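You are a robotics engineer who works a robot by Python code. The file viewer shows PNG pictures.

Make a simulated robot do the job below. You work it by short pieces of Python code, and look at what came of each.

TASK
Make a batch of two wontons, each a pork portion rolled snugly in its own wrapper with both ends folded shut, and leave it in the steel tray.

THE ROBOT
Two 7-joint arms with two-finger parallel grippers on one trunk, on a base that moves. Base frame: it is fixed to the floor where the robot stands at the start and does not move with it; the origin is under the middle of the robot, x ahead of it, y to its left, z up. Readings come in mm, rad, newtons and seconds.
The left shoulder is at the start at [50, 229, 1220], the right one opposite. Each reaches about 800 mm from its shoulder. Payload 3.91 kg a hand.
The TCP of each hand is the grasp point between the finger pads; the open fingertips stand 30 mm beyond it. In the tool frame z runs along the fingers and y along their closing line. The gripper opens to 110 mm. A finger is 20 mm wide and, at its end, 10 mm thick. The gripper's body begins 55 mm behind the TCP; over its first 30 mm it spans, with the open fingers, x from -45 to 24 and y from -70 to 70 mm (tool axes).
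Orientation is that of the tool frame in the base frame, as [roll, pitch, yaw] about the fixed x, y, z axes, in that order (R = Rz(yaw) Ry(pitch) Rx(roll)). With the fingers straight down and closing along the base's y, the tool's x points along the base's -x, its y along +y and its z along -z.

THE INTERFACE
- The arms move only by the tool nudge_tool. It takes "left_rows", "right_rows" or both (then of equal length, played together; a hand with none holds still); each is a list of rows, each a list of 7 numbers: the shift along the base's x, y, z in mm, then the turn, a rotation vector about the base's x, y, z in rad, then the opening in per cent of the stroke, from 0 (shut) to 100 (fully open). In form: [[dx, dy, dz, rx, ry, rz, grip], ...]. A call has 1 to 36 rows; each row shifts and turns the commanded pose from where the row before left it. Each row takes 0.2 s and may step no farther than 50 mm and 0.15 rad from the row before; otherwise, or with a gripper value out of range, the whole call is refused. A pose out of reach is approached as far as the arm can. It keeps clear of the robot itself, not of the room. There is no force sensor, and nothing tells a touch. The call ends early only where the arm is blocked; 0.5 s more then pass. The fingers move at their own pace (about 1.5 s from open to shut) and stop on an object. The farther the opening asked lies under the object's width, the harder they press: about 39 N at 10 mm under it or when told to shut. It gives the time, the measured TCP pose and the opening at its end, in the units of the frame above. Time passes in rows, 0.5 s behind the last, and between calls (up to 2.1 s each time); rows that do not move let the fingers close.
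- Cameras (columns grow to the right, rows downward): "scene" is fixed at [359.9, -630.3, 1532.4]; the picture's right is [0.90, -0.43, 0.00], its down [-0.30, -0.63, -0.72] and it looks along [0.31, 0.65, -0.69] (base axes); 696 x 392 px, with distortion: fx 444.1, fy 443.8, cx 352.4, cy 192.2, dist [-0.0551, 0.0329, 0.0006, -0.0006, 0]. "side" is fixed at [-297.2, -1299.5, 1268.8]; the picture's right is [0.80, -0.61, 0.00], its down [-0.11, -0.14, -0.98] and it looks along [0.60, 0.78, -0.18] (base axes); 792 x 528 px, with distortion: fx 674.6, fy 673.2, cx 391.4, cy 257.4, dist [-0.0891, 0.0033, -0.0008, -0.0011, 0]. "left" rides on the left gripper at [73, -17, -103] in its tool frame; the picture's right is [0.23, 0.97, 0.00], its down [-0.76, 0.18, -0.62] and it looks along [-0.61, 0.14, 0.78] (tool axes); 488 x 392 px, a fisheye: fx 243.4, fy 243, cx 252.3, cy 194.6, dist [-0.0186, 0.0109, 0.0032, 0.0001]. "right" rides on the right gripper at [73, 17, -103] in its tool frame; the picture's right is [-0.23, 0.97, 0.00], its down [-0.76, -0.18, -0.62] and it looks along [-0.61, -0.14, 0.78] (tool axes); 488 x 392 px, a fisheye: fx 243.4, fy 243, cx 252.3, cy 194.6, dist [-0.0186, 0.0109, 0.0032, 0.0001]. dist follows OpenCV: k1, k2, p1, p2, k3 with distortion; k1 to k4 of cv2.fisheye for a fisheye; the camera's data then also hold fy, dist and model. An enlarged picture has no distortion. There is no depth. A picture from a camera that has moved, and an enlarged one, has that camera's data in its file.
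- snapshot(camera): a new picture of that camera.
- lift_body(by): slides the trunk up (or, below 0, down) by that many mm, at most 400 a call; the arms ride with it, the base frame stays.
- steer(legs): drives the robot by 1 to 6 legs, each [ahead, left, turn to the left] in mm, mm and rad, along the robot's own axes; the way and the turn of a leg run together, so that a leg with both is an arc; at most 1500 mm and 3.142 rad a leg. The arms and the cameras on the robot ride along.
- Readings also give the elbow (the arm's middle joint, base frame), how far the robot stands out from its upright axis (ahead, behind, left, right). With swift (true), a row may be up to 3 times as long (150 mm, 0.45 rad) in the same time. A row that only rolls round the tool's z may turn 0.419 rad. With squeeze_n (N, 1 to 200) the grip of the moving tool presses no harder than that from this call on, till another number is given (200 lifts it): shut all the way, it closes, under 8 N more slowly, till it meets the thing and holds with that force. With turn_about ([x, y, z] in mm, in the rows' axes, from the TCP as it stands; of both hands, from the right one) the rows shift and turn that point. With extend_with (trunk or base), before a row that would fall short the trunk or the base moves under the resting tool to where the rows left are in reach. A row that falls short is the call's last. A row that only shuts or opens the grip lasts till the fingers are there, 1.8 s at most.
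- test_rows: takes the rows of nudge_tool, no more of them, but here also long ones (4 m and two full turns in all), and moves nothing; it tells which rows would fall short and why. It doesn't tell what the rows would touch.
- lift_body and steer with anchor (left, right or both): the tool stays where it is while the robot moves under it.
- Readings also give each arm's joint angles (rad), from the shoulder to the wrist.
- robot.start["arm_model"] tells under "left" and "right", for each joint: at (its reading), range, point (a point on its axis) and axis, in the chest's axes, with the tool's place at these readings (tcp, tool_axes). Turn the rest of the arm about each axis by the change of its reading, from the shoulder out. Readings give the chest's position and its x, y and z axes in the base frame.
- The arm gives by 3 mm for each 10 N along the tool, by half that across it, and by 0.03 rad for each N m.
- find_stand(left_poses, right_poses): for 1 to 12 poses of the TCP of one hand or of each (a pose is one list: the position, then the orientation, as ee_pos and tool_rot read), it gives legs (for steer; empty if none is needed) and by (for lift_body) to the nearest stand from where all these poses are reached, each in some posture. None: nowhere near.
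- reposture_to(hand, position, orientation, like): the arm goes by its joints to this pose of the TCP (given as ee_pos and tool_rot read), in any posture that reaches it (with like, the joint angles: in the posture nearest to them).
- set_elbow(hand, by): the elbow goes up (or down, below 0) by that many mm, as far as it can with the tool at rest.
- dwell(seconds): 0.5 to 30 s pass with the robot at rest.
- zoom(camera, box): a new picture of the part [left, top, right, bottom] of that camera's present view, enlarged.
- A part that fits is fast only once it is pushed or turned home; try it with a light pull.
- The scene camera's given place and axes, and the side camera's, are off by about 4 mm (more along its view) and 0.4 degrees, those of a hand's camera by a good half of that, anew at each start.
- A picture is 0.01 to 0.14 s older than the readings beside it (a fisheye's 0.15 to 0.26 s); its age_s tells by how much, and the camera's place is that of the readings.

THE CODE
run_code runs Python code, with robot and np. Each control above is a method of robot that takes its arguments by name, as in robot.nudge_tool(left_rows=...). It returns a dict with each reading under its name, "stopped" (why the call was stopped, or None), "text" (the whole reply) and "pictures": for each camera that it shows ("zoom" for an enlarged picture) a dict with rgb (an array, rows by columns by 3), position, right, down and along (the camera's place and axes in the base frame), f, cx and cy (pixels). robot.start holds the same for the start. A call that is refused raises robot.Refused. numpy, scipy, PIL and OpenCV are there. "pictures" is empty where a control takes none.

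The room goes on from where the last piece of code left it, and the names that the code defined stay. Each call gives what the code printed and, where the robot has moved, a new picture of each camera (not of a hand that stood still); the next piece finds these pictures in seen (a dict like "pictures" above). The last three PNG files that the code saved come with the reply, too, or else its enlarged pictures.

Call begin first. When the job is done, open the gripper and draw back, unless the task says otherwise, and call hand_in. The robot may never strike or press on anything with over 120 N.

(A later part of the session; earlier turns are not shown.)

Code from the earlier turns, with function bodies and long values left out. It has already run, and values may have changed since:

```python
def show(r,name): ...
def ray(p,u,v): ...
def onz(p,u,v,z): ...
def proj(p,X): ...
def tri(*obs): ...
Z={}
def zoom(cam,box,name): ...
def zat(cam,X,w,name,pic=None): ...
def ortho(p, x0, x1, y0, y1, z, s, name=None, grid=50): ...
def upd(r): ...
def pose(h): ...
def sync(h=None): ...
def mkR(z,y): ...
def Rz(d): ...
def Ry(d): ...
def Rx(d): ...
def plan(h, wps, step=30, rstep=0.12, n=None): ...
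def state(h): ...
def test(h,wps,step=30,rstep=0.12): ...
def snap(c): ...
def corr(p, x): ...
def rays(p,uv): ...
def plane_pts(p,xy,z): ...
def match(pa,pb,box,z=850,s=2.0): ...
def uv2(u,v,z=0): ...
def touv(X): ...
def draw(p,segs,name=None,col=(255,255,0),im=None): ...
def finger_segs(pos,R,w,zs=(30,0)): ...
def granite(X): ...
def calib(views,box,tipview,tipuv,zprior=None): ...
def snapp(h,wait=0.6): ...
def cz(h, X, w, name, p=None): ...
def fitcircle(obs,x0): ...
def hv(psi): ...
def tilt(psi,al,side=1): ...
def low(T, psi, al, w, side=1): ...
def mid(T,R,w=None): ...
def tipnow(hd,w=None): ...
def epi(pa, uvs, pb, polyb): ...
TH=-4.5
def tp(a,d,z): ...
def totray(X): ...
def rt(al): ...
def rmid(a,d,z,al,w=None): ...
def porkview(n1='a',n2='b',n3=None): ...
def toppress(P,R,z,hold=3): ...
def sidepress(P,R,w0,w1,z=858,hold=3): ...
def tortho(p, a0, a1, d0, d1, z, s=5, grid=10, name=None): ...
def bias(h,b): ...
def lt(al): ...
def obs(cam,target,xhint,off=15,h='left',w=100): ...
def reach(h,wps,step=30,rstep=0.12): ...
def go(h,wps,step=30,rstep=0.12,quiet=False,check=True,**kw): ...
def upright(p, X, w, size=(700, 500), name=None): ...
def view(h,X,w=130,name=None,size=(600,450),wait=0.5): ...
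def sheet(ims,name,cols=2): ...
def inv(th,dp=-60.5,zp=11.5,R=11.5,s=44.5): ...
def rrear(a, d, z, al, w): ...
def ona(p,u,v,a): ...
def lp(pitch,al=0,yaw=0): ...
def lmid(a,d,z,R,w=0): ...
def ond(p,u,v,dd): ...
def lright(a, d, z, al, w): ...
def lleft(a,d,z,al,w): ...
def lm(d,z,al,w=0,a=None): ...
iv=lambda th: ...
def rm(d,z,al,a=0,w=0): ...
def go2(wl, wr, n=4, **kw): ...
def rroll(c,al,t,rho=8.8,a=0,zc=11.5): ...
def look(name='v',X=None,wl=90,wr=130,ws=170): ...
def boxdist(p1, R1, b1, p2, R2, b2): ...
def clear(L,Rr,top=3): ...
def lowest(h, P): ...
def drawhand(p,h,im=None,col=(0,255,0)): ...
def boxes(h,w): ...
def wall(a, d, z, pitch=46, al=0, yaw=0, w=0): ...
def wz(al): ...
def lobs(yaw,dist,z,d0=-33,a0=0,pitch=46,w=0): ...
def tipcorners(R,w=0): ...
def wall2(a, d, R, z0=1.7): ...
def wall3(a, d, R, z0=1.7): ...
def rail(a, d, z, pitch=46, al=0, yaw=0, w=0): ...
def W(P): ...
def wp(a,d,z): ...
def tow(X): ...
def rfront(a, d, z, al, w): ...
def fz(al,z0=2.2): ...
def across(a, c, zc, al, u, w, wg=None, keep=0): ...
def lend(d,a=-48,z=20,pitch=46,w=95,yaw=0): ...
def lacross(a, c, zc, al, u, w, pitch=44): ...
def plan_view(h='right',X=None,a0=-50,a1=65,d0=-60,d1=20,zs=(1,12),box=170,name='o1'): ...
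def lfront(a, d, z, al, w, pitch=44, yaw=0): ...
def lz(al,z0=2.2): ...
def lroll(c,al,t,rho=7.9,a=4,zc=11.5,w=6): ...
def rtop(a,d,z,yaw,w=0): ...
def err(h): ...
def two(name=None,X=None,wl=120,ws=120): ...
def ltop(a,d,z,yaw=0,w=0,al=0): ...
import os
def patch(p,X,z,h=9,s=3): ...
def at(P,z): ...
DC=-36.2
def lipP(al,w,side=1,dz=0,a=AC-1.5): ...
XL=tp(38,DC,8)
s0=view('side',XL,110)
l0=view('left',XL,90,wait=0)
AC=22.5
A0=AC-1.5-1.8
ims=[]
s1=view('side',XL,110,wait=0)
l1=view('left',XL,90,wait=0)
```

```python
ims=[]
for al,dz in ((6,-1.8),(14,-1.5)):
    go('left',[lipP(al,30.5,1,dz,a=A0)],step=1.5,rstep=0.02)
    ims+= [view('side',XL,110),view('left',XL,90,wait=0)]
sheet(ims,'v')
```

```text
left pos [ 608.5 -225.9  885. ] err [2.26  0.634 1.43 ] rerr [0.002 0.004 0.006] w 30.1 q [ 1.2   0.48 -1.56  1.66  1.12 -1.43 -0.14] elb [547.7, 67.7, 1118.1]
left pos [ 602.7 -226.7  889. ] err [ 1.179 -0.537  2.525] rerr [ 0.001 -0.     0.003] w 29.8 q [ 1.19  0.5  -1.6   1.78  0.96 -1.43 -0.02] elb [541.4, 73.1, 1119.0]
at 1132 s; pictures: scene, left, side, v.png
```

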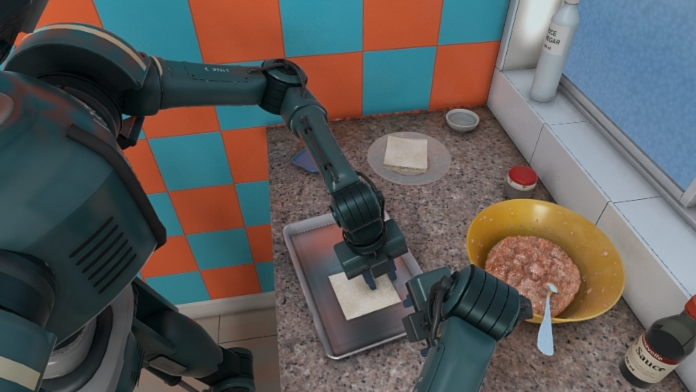

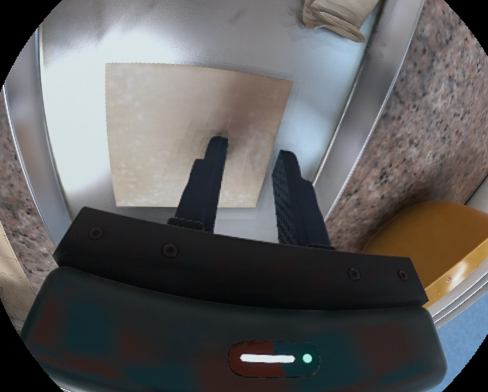

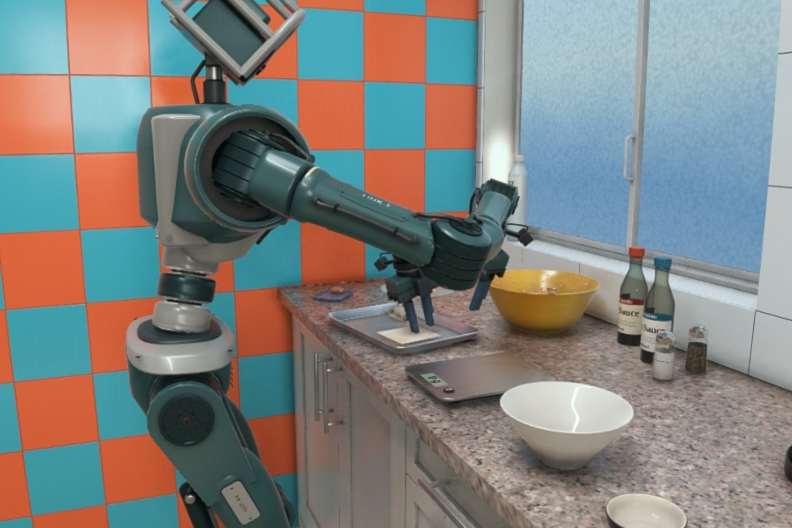

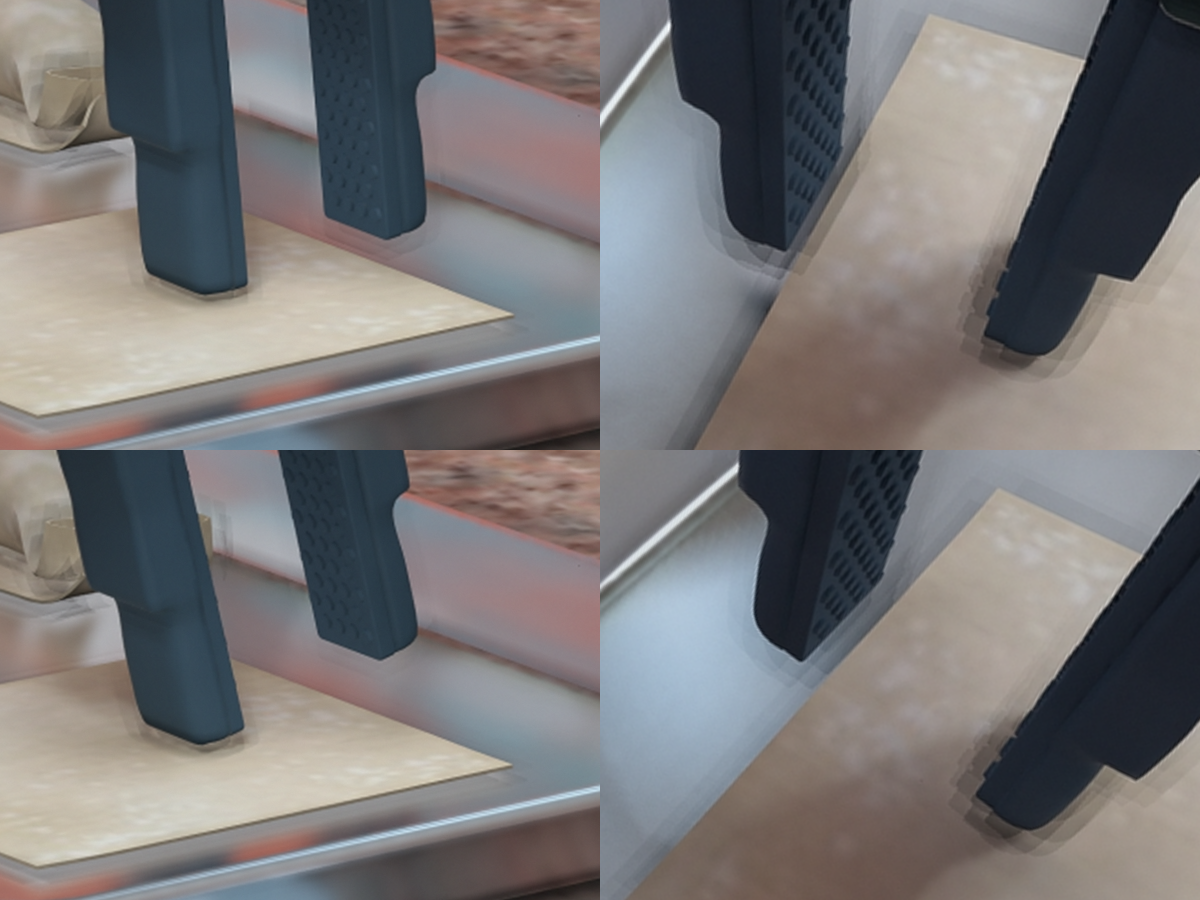

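```python
go('left',[lipP(0,40,1,5,a=A0)],step=3,quiet=True)
z=cz('left',tp(20,DC,1),230,'zl'); os.remove('zl.png')
tortho(z,-60,75,-100,30,1,s=6,name='o1')
print([totray(t) for t in tipnow('left')])
```

```text
[array([ 20.58 , -35.445,   4.989]), array([ 60.479, -35.256,   5.012])]
at 1135 s; pictures: scene, left, side, o1.png
```

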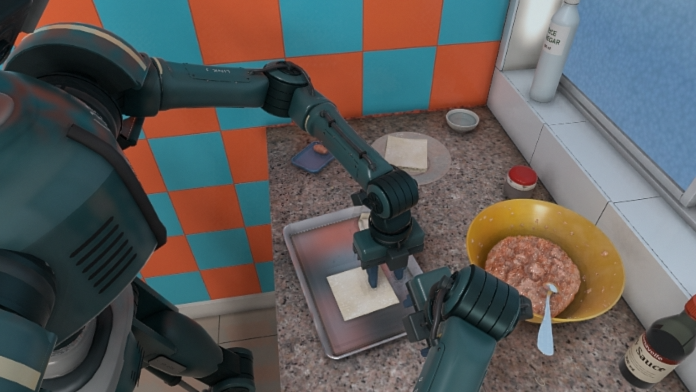

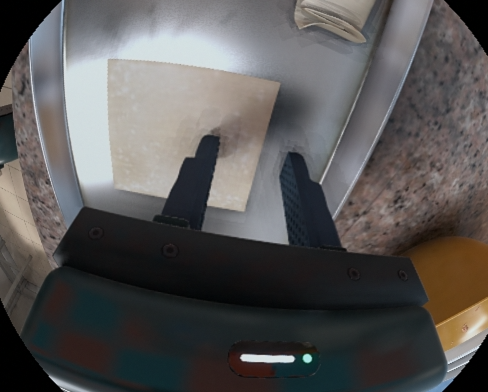

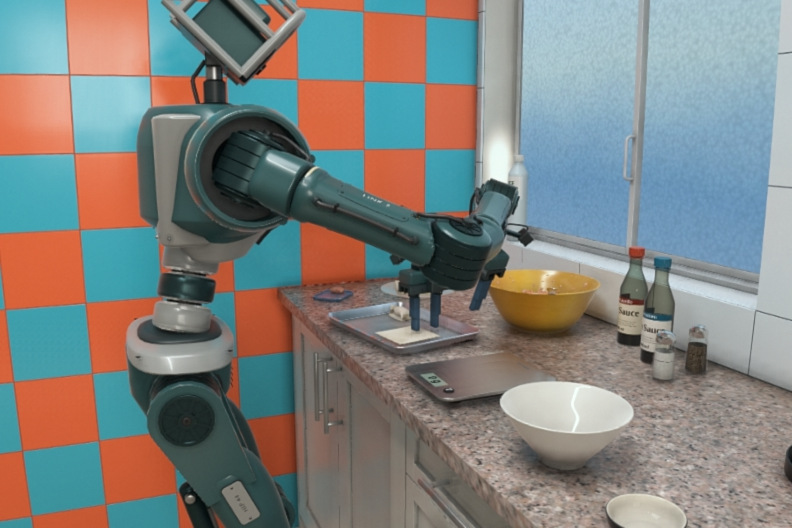

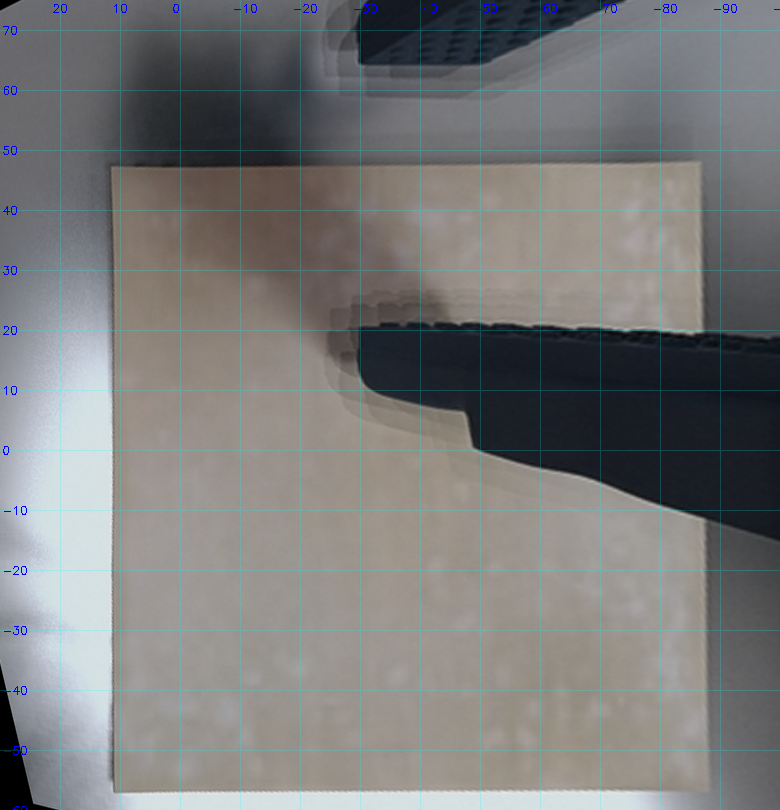

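```python
A0=14.2; DC=-37
go('left',[lipP(-2.3,37,1,4,a=A0)],step=3,quiet=True)
go('left',[lipP(-2.3,37,1,-1.0,a=A0)],step=1.5,quiet=True)
go('left',[(None,None,30.5)],squeeze_n=2.5)
robot.dwell(seconds=1.0); XL=tp(32,DC,8)
ims=[view('side',XL,110),view('left',XL,90,wait=0)]
A1=A0+(37-30.5)/2
go('left',[lipP(10,30.5,1,-1.3,a=A1)],step=1.5,rstep=0.02)
ims+=[view('side',XL,110),view('left',XL,90,wait=0)]
sheet(ims,'v')
```

```text
left pos [ 611.  -226.7  882.1] err [2.126 0.844 0.867] rerr [ 0.003 -0.005  0.003] w 31.2 q [ 1.18  0.45 -1.51  1.54  1.26 -1.47 -0.26] elb [546.7, 60.4, 1118.2]
left pos [ 602.8 -227.   886.9] err [0.68  0.013 1.445] rerr [0.002 0.002 0.003] w 30.7 q [ 1.2   0.49 -1.58  1.73  1.04 -1.43 -0.08] elb [545.6, 71.5, 1120.5]
at 1142 s; pictures: scene, left, side, v.png
```

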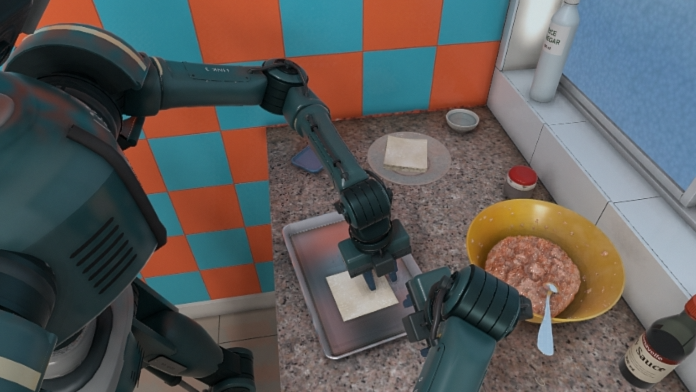

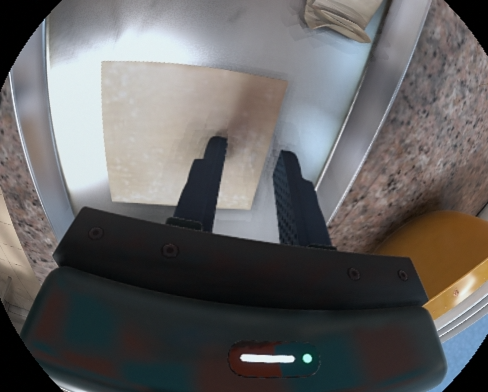

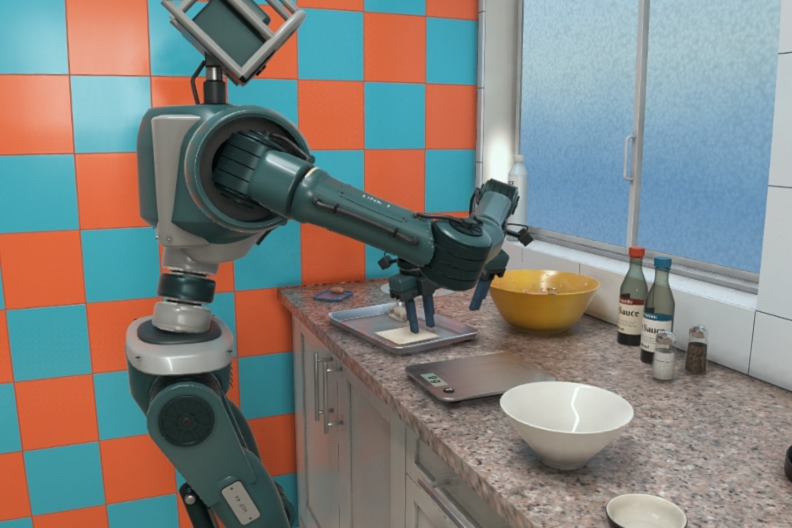

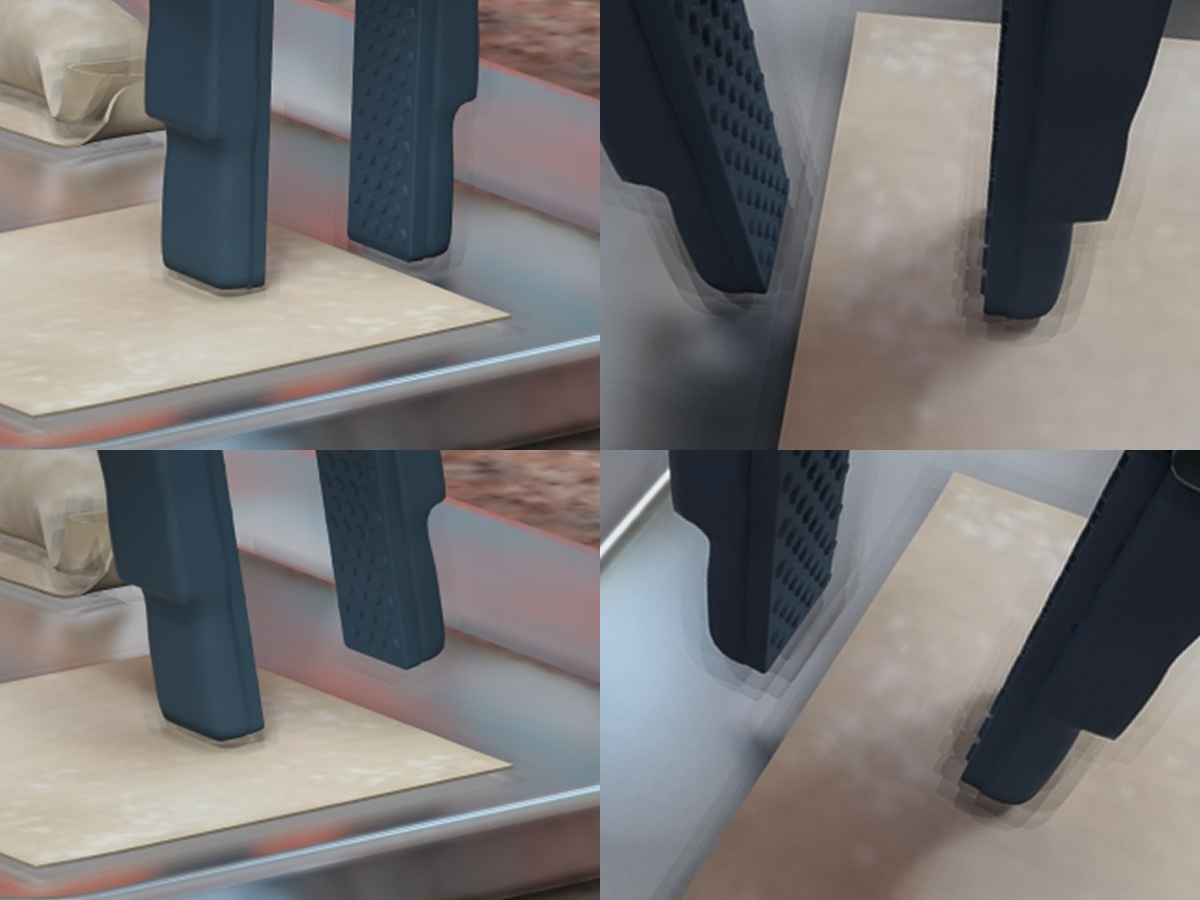

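```python
go('left',[lipP(0,40,1,25,a=A0)],step=5,quiet=True,squeeze_n=200)
go('left',[lmid(-20,90,110,lt(10),40)],quiet=True)
z=cz('scene',tp(0,0,10),215,'zt'); os.remove('zt.png')
tortho(z,-125,125,-170,170,21,s=3.2,name='o1')
z=cz('scene',tp(0,-40,0),130,'zs2'); os.remove('zs2.png')
sheet([tortho(Z['zs'],-70,110,-110,30,1,s=4),tortho(z,-70,110,-110,30,1,s=4)],'o2')
```

```text
at 1148 s; pictures: scene, left, side, o1.png, o2.png
```

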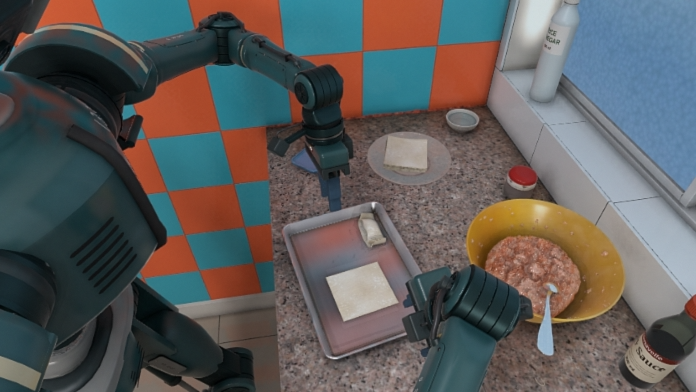

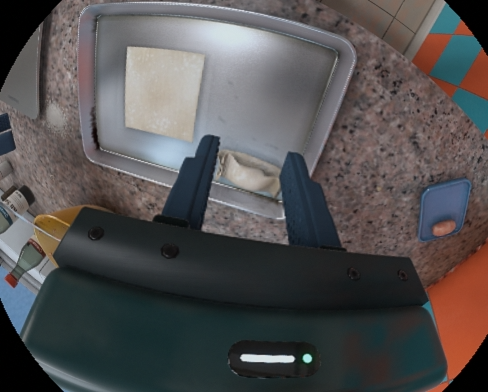

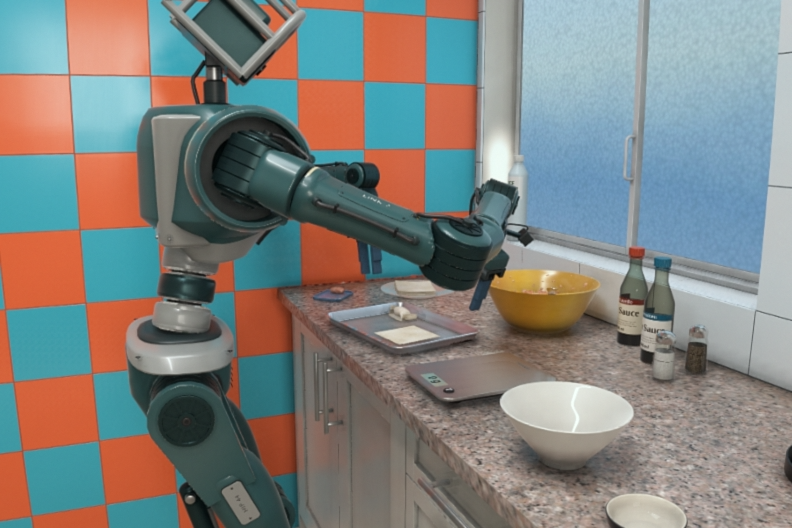

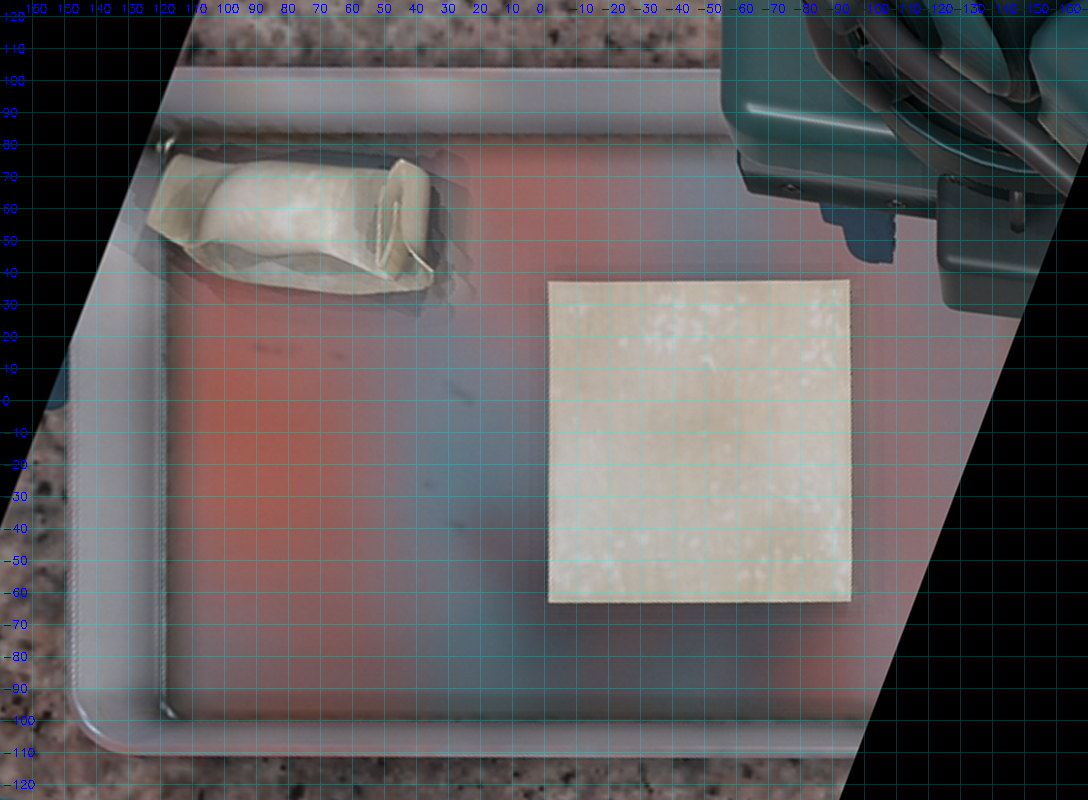

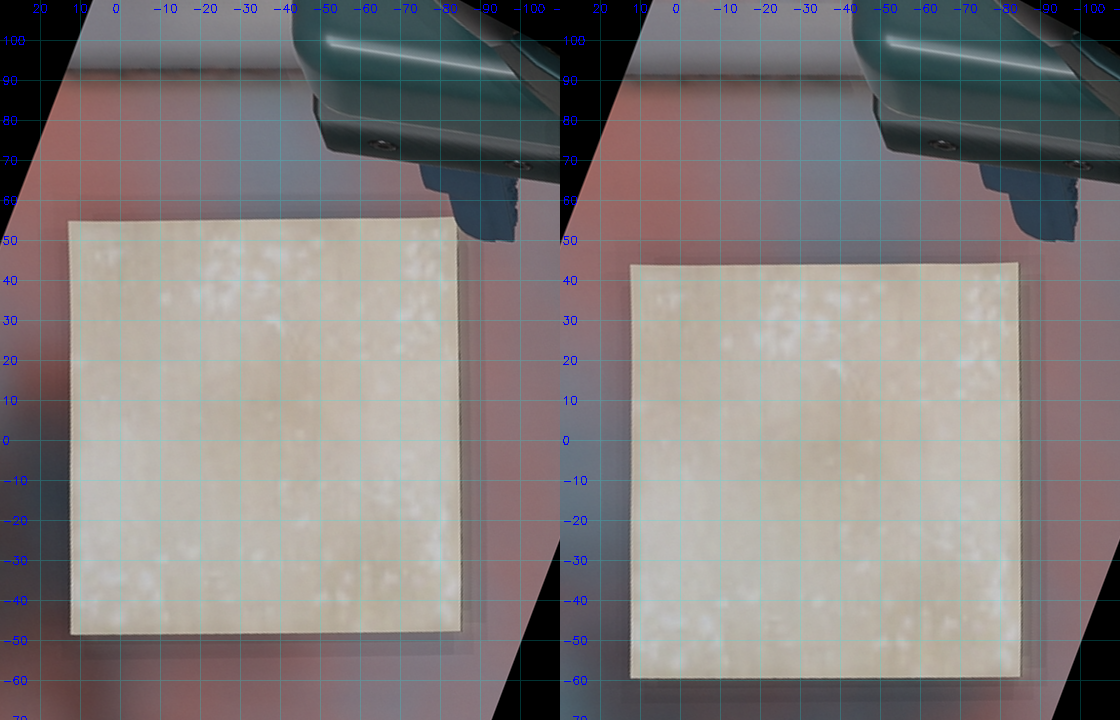

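```python
AE=44.2; AC=AE-30.5; DC=-36.3
def far(a,d,z,al,w,side=1):
    # left hand closing along a; far finger's pad tip edge at (a,d,z)
    R,zz,n=tilt(TH,al,side); return (tp(a,d,z)-30*zz-w/2*n,R,w)
for al in (45,52):
  for dd in (-5,-15,-25):
    Rp=rrear(AC-11.5,DC+dd,1+10*np.sin(np.radians(al)),al,0)
    print(al,dd,reach('right',[Rp])[0],clear(far(AE,DC+8,0,-2.5,75),Rp),lowest('right',Rp)[4:])
```

```text
45 -5 True [(-10.4, 'box', 'body'), (10.6, 'body', 'body'), (14.7, 'back', 'body')] [('body', [-22.8, -138.9, 30.7]), ('box', [-43.8, -114.8, 56.2]), ('back', [-39.8, -164.3, 71.7]), ('cam', [60.2, -155.1, 75.2])]
45 -15 True [(-0.4, 'box', 'body'), (20.6, 'body', 'body'), (21.3, 'fB', 'fB')] [('body', [-22.8, -148.9, 30.7]), ('box', [-43.8, -124.8, 56.2]), ('back', [-39.8, -174.3, 71.7]), ('cam', [60.2, -165.1, 75.2])]
45 -25 True [(9.6, 'box', 'body'), (23.5, 'fB', 'tipB'), (23.6, 'tipB', 'tipB')] [('body', [-22.8, -158.9, 30.7]), ('box', [-43.8, -134.8, 56.2]), ('back', [-39.8, -184.3, 71.7]), ('cam', [60.2, -175.1, 75.2])]
52 -5 True [(1.4, 'box', 'body'), (20.9, 'fB', 'fB'), (21.1, 'tipB', 'fB')] [('body', [-22.8, -140.9, 19.4]), ('box', [-43.8, -120.2, 47.6]), ('back', [-39.8, -171.2, 57.1]), ('cam', [60.2, -162.5, 61.7])]
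52 -15 True [(11.4, 'box', 'body'), (21.2, 'fB', 'fB'), (22.3, 'tipB', 'fB')] [('body', [-22.8, -150.9, 19.4]), ('box', [-43.8, -130.2, 47.6]), ('back', [-39.8, -181.2, 57.1]), ('cam', [60.2, -172.5, 61.7])]
52 -25 True [(21.4, 'box', 'body'), (23.3, 'fB', 'tipB'), (23.4, 'tipB', 'tipB')] [('body', [-22.8, -160.9, 19.4]), ('box', [-43.8, -140.2, 47.6]), ('back', [-39.8, -191.2, 57.1]), ('cam', [60.2, -182.5, 61.7])]
at 1148 s; pictures: scene, side
```

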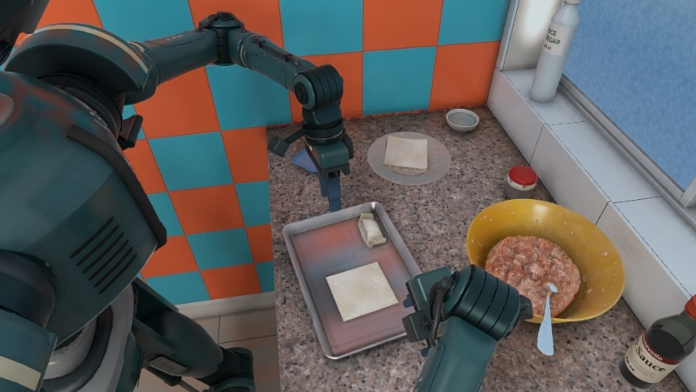

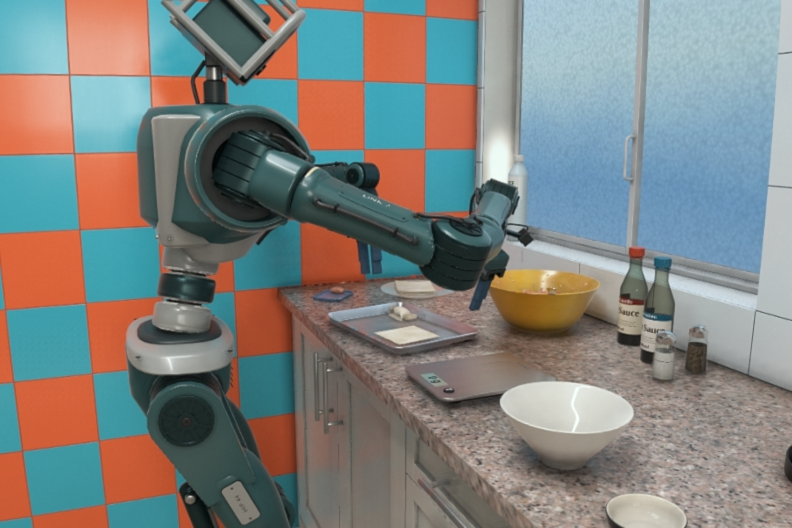

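```python
def lv(a,d,z,w,al=0,side=1):
    R,zz,n=tilt(TH,al,side); return mid(tp(a,d,z),R,w)
Rp=lambda dz:rrear(AC-11.5,DC-15,8.0+dz,50,0)
print(clear(lv(-7.6,DC+7,0,110),Rp(0)),clear(lv(-20,DC+7,10,80),Rp(0)))
go('right',[rrear(AC-11.5,DC-25,50,50,0)],quiet=True)
go('right',[Rp(5)],step=10,quiet=True)
go('right',[Rp(0)],step=1.5); print([totray(t) for t in tipnow('right')],lowest('right',pose('right')+(0,))[:2])
go('left',[lv(-9,DC+40,70,110)],quiet=True)
go('left',[lv(-9,DC+7,30,110),lv(-9,DC+7,5,110)],step=10,quiet=True)
XL=tp(0,DC,6)
sheet([view('side',XL,150),view('left',XL,150,wait=0),view('right',XL,150,wait=0),view('scene',XL,150,wait=0)],'v')
print([totray(t) for t in tipnow('left')])
```

```text
[(7.0, 'box', 'body'), (28.0, 'body', 'body'), (29.1, 'back', 'body')] [(7.0, 'box', 'body'), (8.3, 'tipA', 'tipB'), (12.5, 'tipA', 'tipA')]
right pos [ 573.5 -263.4  879.6] err [-0.865 -1.175  0.316] rerr [ 0.002 -0.    -0.004] w 0.0 q [ 0.77  0.36 -1.1   1.44 -1.57  1.05  0.48] elb [305.4, -566.8, 1018.1]
[array([  1.532, -52.502,   8.361]), array([  1.532, -52.502,   8.361])] [('tipA', [-8.0, -58.9, 0.7]), ('tipB', [-8.0, -52.5, 8.4])]
[array([-61.849, -30.225,   6.204]), array([ 47.949, -29.707,   6.598])]
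at 1157 s; pictures: scene, right, left, side, v.png
```

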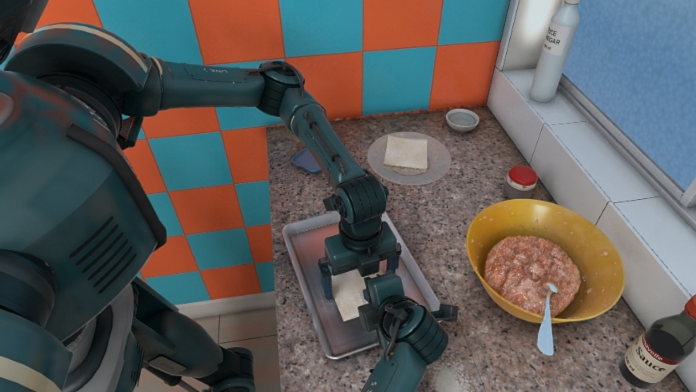

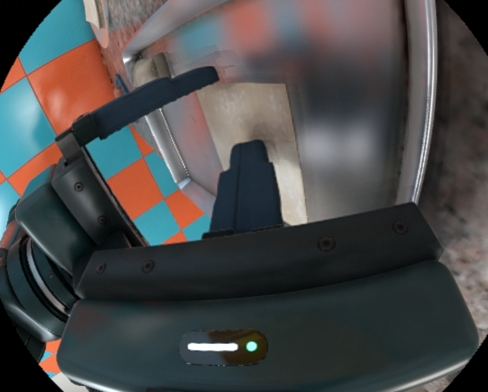

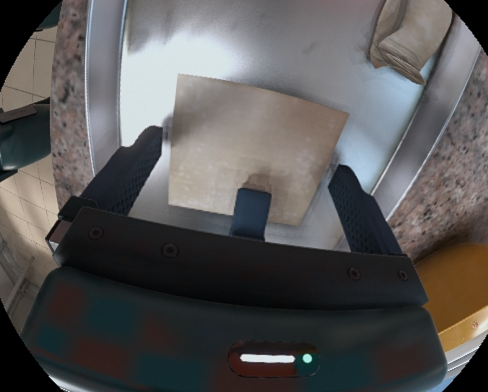

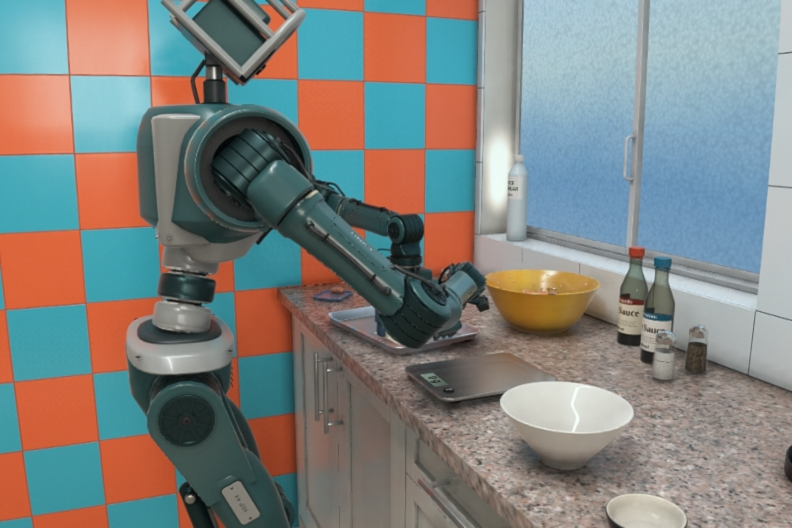

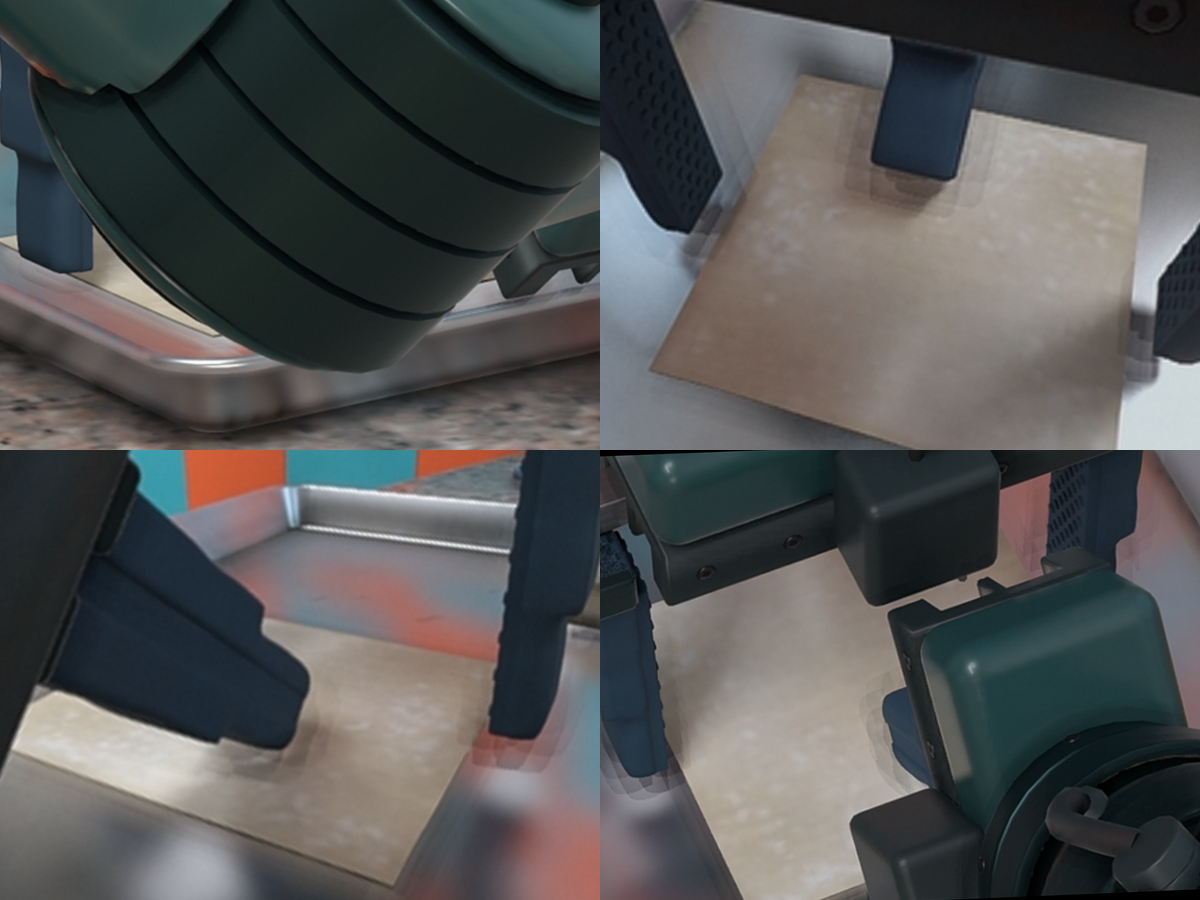

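```python
go('left',[lv(-9,DC+7,-0.2,110)],step=1.5,quiet=True)
go('left',[lv(-9,DC+7,-0.2,102),lv(-9,DC+7,-0.2,98)],step=1)
ims=[view('right',tp(25,DC,6),110),view('left',XL,150,wait=0)]
go('left',[lv(-9,DC+7,4,98),lv(-9,DC+7,9,94.5),lv(-9,DC+7,13,91)],step=1.5)
ims+=[view('right',tp(25,DC,6),110),view('left',XL,150,wait=0)]
sheet(ims,'v')
```

```text
left pos [ 568.4 -215.6  883.4] err [1.671 0.904 1.6  ] rerr [ 0.005 -0.003 -0.003] w 97.9 q [ 1.15  0.51 -1.53  1.75  1.18 -1.48 -0.11] elb [538.1, 80.7, 1109.1]
left pos [ 569.5 -216.8  898.1] err [ 2.771 -0.296  3.1  ] rerr [ 0.005 -0.005  0.005] w 91.2 q [ 1.17  0.52 -1.52  1.77  1.2  -1.5  -0.1 ] elb [542.2, 81.2, 1119.3]
at 1162 s; pictures: scene, left, side, v.png
```

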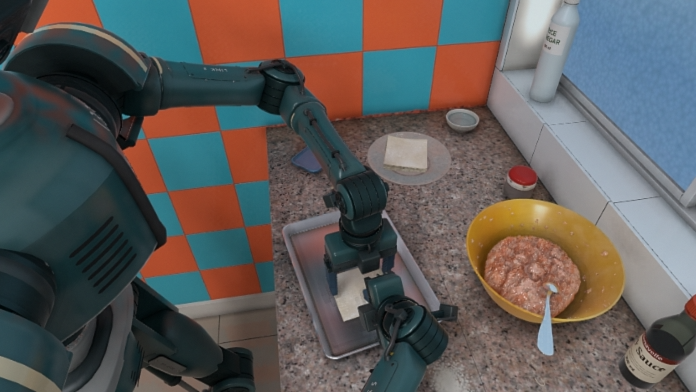

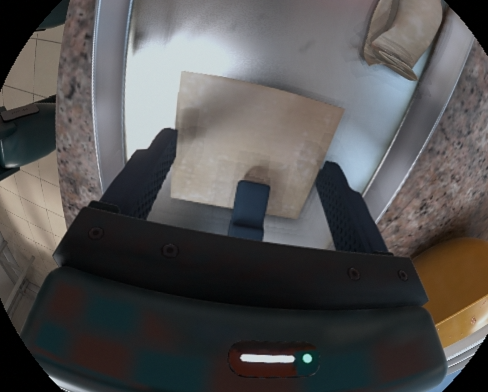

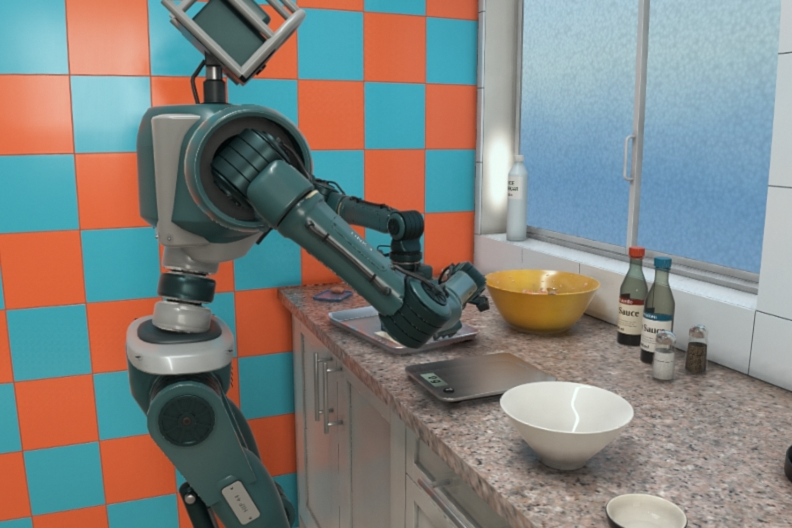

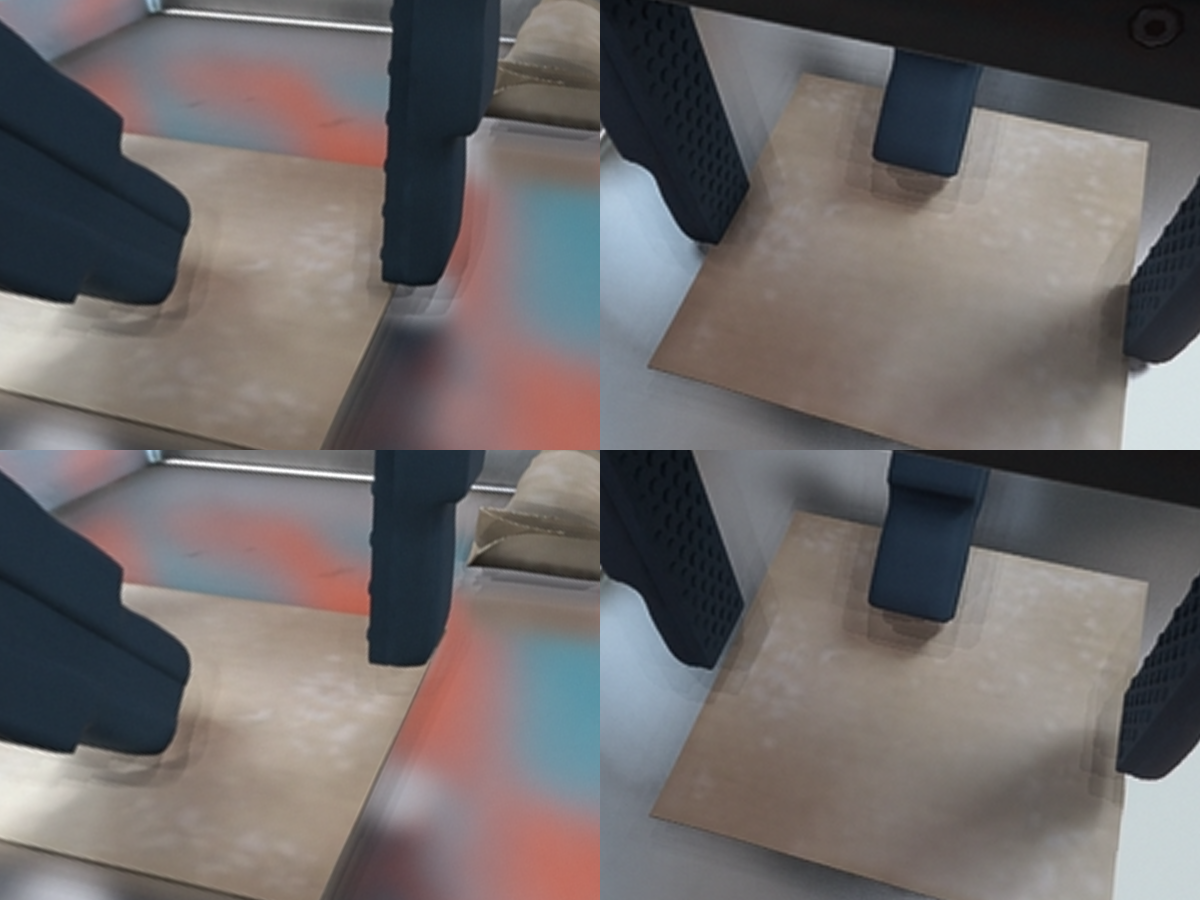

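```python
go('left',[lv(-9,DC+7,10,110)],step=3,quiet=True); robot.dwell(seconds=0.5)
go('left',[lv(-9.5,DC+7,-2.2,110)],step=2)
ims=[view('right',tp(25,DC,6),110),view('left',XL,150,wait=0)]
go('left',[lv(-9.5,DC+7,-2.2,103),lv(-9.5,DC+7,-2.2,98)],step=1)
ims+=[view('right',tp(25,DC,6),110),view('left',XL,150,wait=0)]
sheet(ims,'v')
```

```text
left pos [ 568.5 -218.   883.1] err [ 2.27  -1.536  3.3  ] rerr [ 0.005 -0.003  0.005] w 110.0 q [ 1.15  0.51 -1.53  1.75  1.17 -1.48 -0.11] elb [539.7, 78.3, 1108.4]
left pos [ 568.4 -218.   882.9] err [ 2.17  -1.536  3.1  ] rerr [0.002 0.    0.005] w 98.1 q [ 1.15  0.51 -1.53  1.75  1.18 -1.48 -0.11] elb [539.7, 78.3, 1108.4]
at 1167 s; pictures: scene, left, side, v.png
```

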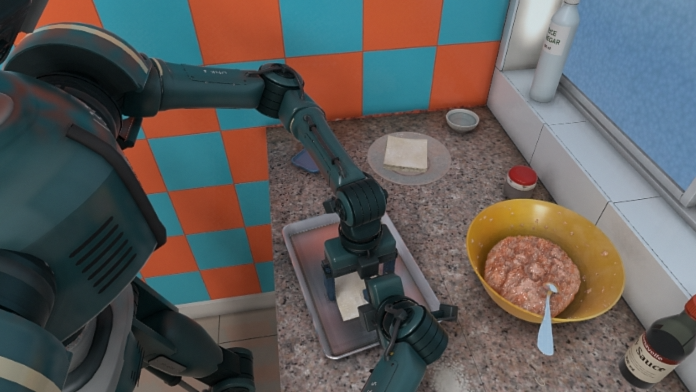

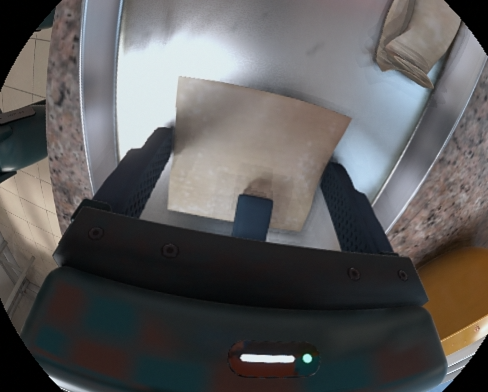

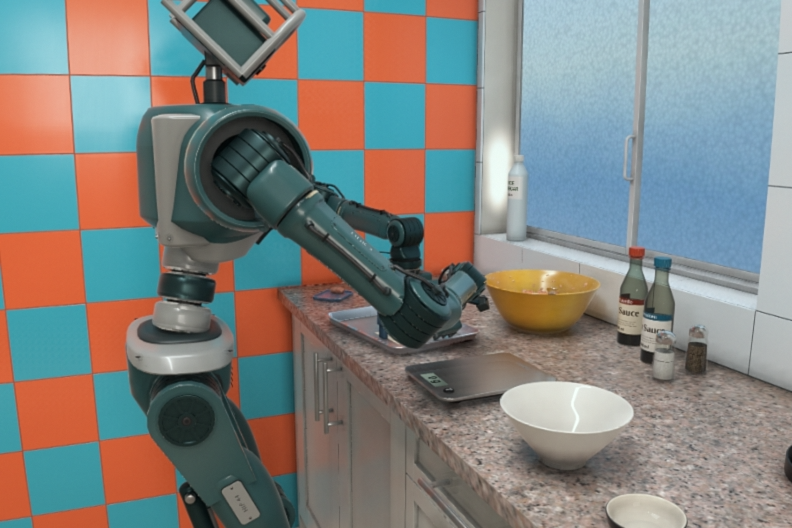

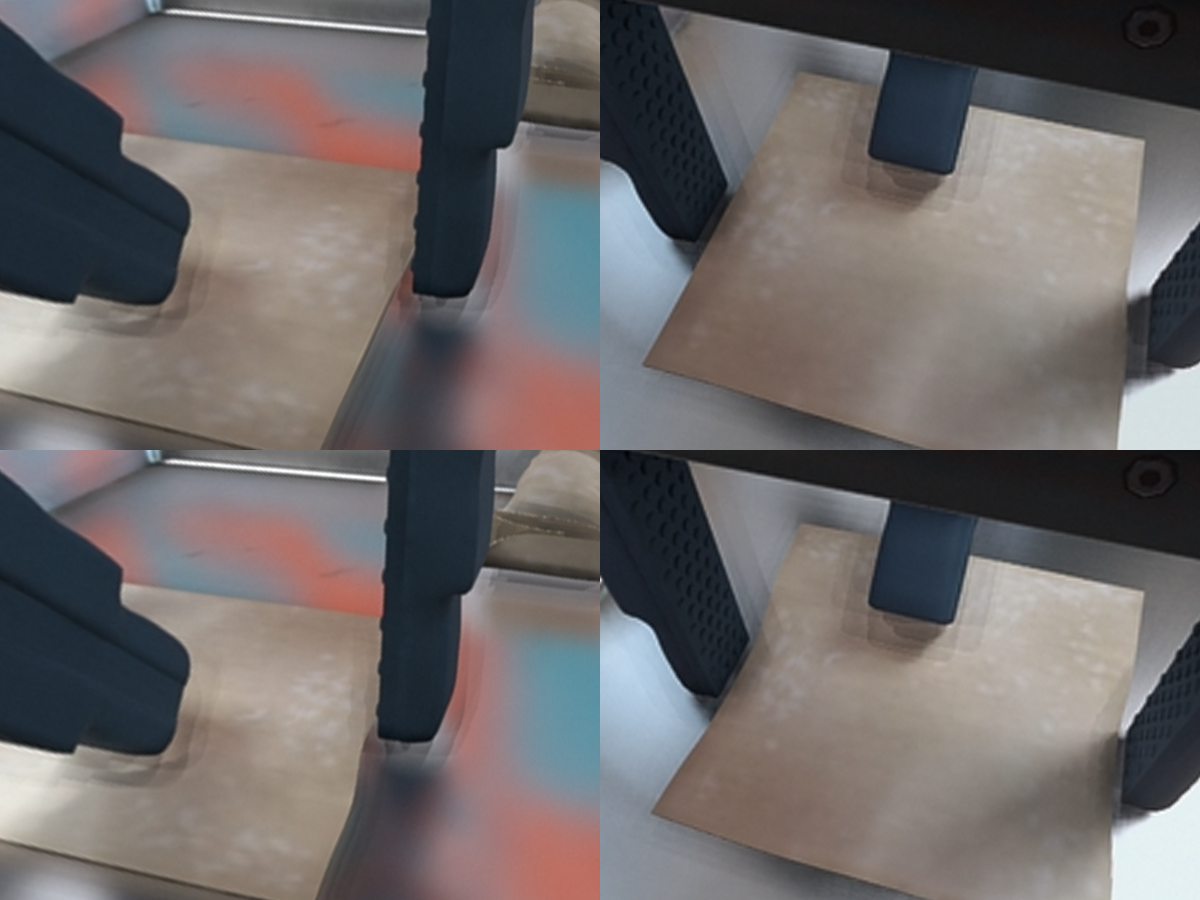

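```python
go('left',[lv(-9.5,DC+7,5,98),lv(-9.5,DC+7,9,94.5),lv(-9.5,DC+7,13,91)],step=1.5)
ims=[view('right',tp(25,DC,10),110),view('left',XL,150,wait=0)]
sheet(ims,'v')
```

```text
left pos [ 567.6 -216.9  897.1] err [ 1.37  -0.436  2.1  ] rerr [ 0.002 -0.001  0.005] w 91.0 q [ 1.17  0.52 -1.51  1.78  1.2  -1.51 -0.1 ] elb [545.0, 81.3, 1114.2]
at 1170 s; pictures: scene, left, side, v.png
```

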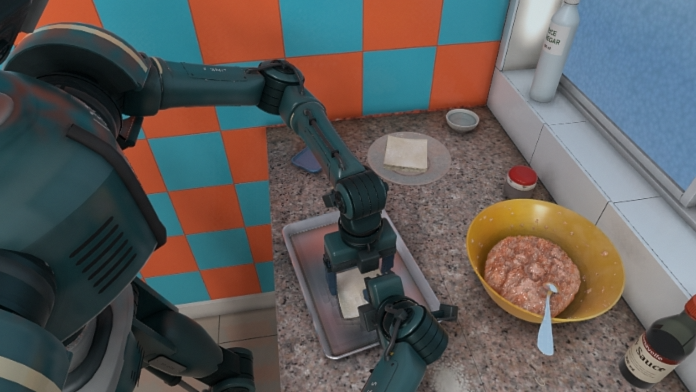

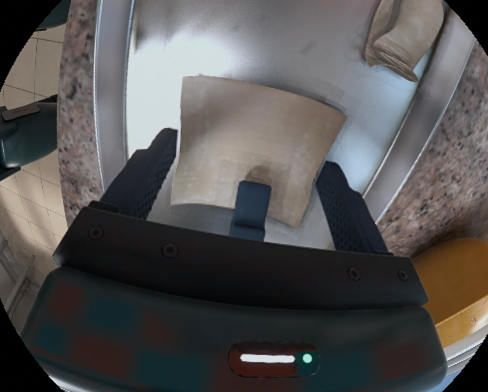

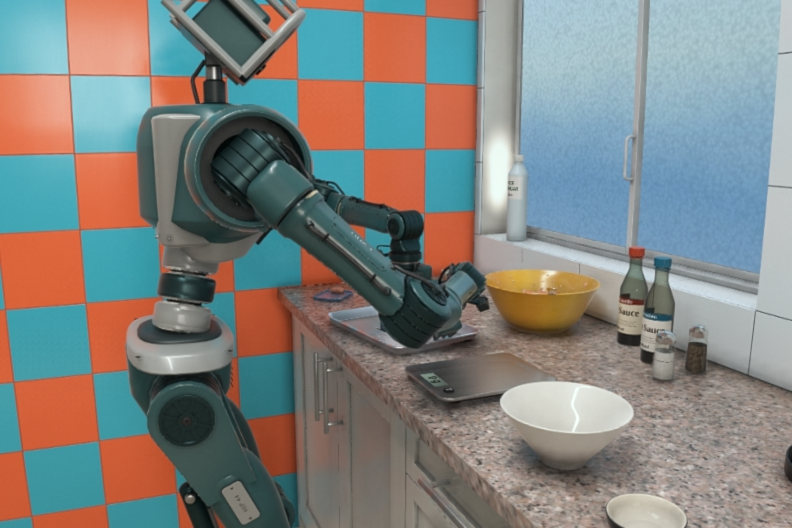

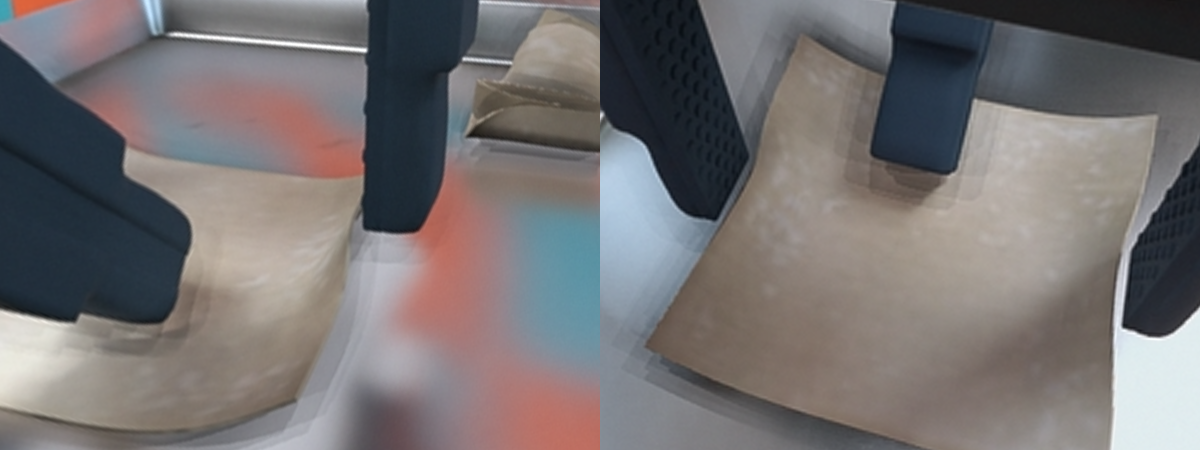

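```python
go('right',[Rp(-1.5)],step=1,quiet=True)
print(clear(lv(-26.5,DC+7,12,80),Rp(-1.5)))
go('left',[lv(-15,DC+7,15,91),lv(-20,DC+7,15,86)],step=1.5)
ims=[view('right',tp(20,DC,12),110),view('left',XL,150,wait=0)]
go('left',[lv(-25.5,DC+7,12,80)],step=1.5)
ims+=[view('right',tp(20,DC,12),110),view('left',XL,150,wait=0)]
sheet(ims,'v')
```

```text
[(6.1, 'tipA', 'tipB'), (7.0, 'box', 'body'), (12.5, 'tipA', 'tipA')]
left pos [ 557.6 -216.   896.8] err [ 1.837 -0.36  -0.2  ] rerr [ 0.002 -0.001  0.005] w 86.0 q [ 1.16  0.52 -1.51  1.81  1.19 -1.51 -0.07] elb [541.7, 82.4, 1113.3]
left pos [ 553.2 -215.7  895.7] err [ 2.92  -0.491  1.7  ] rerr [ 0.003 -0.005  0.005] w 80.0 q [ 1.15  0.52 -1.52  1.83  1.18 -1.51 -0.05] elb [540.9, 85.3, 1110.3]
at 1175 s; pictures: scene, left, side, v.png
```

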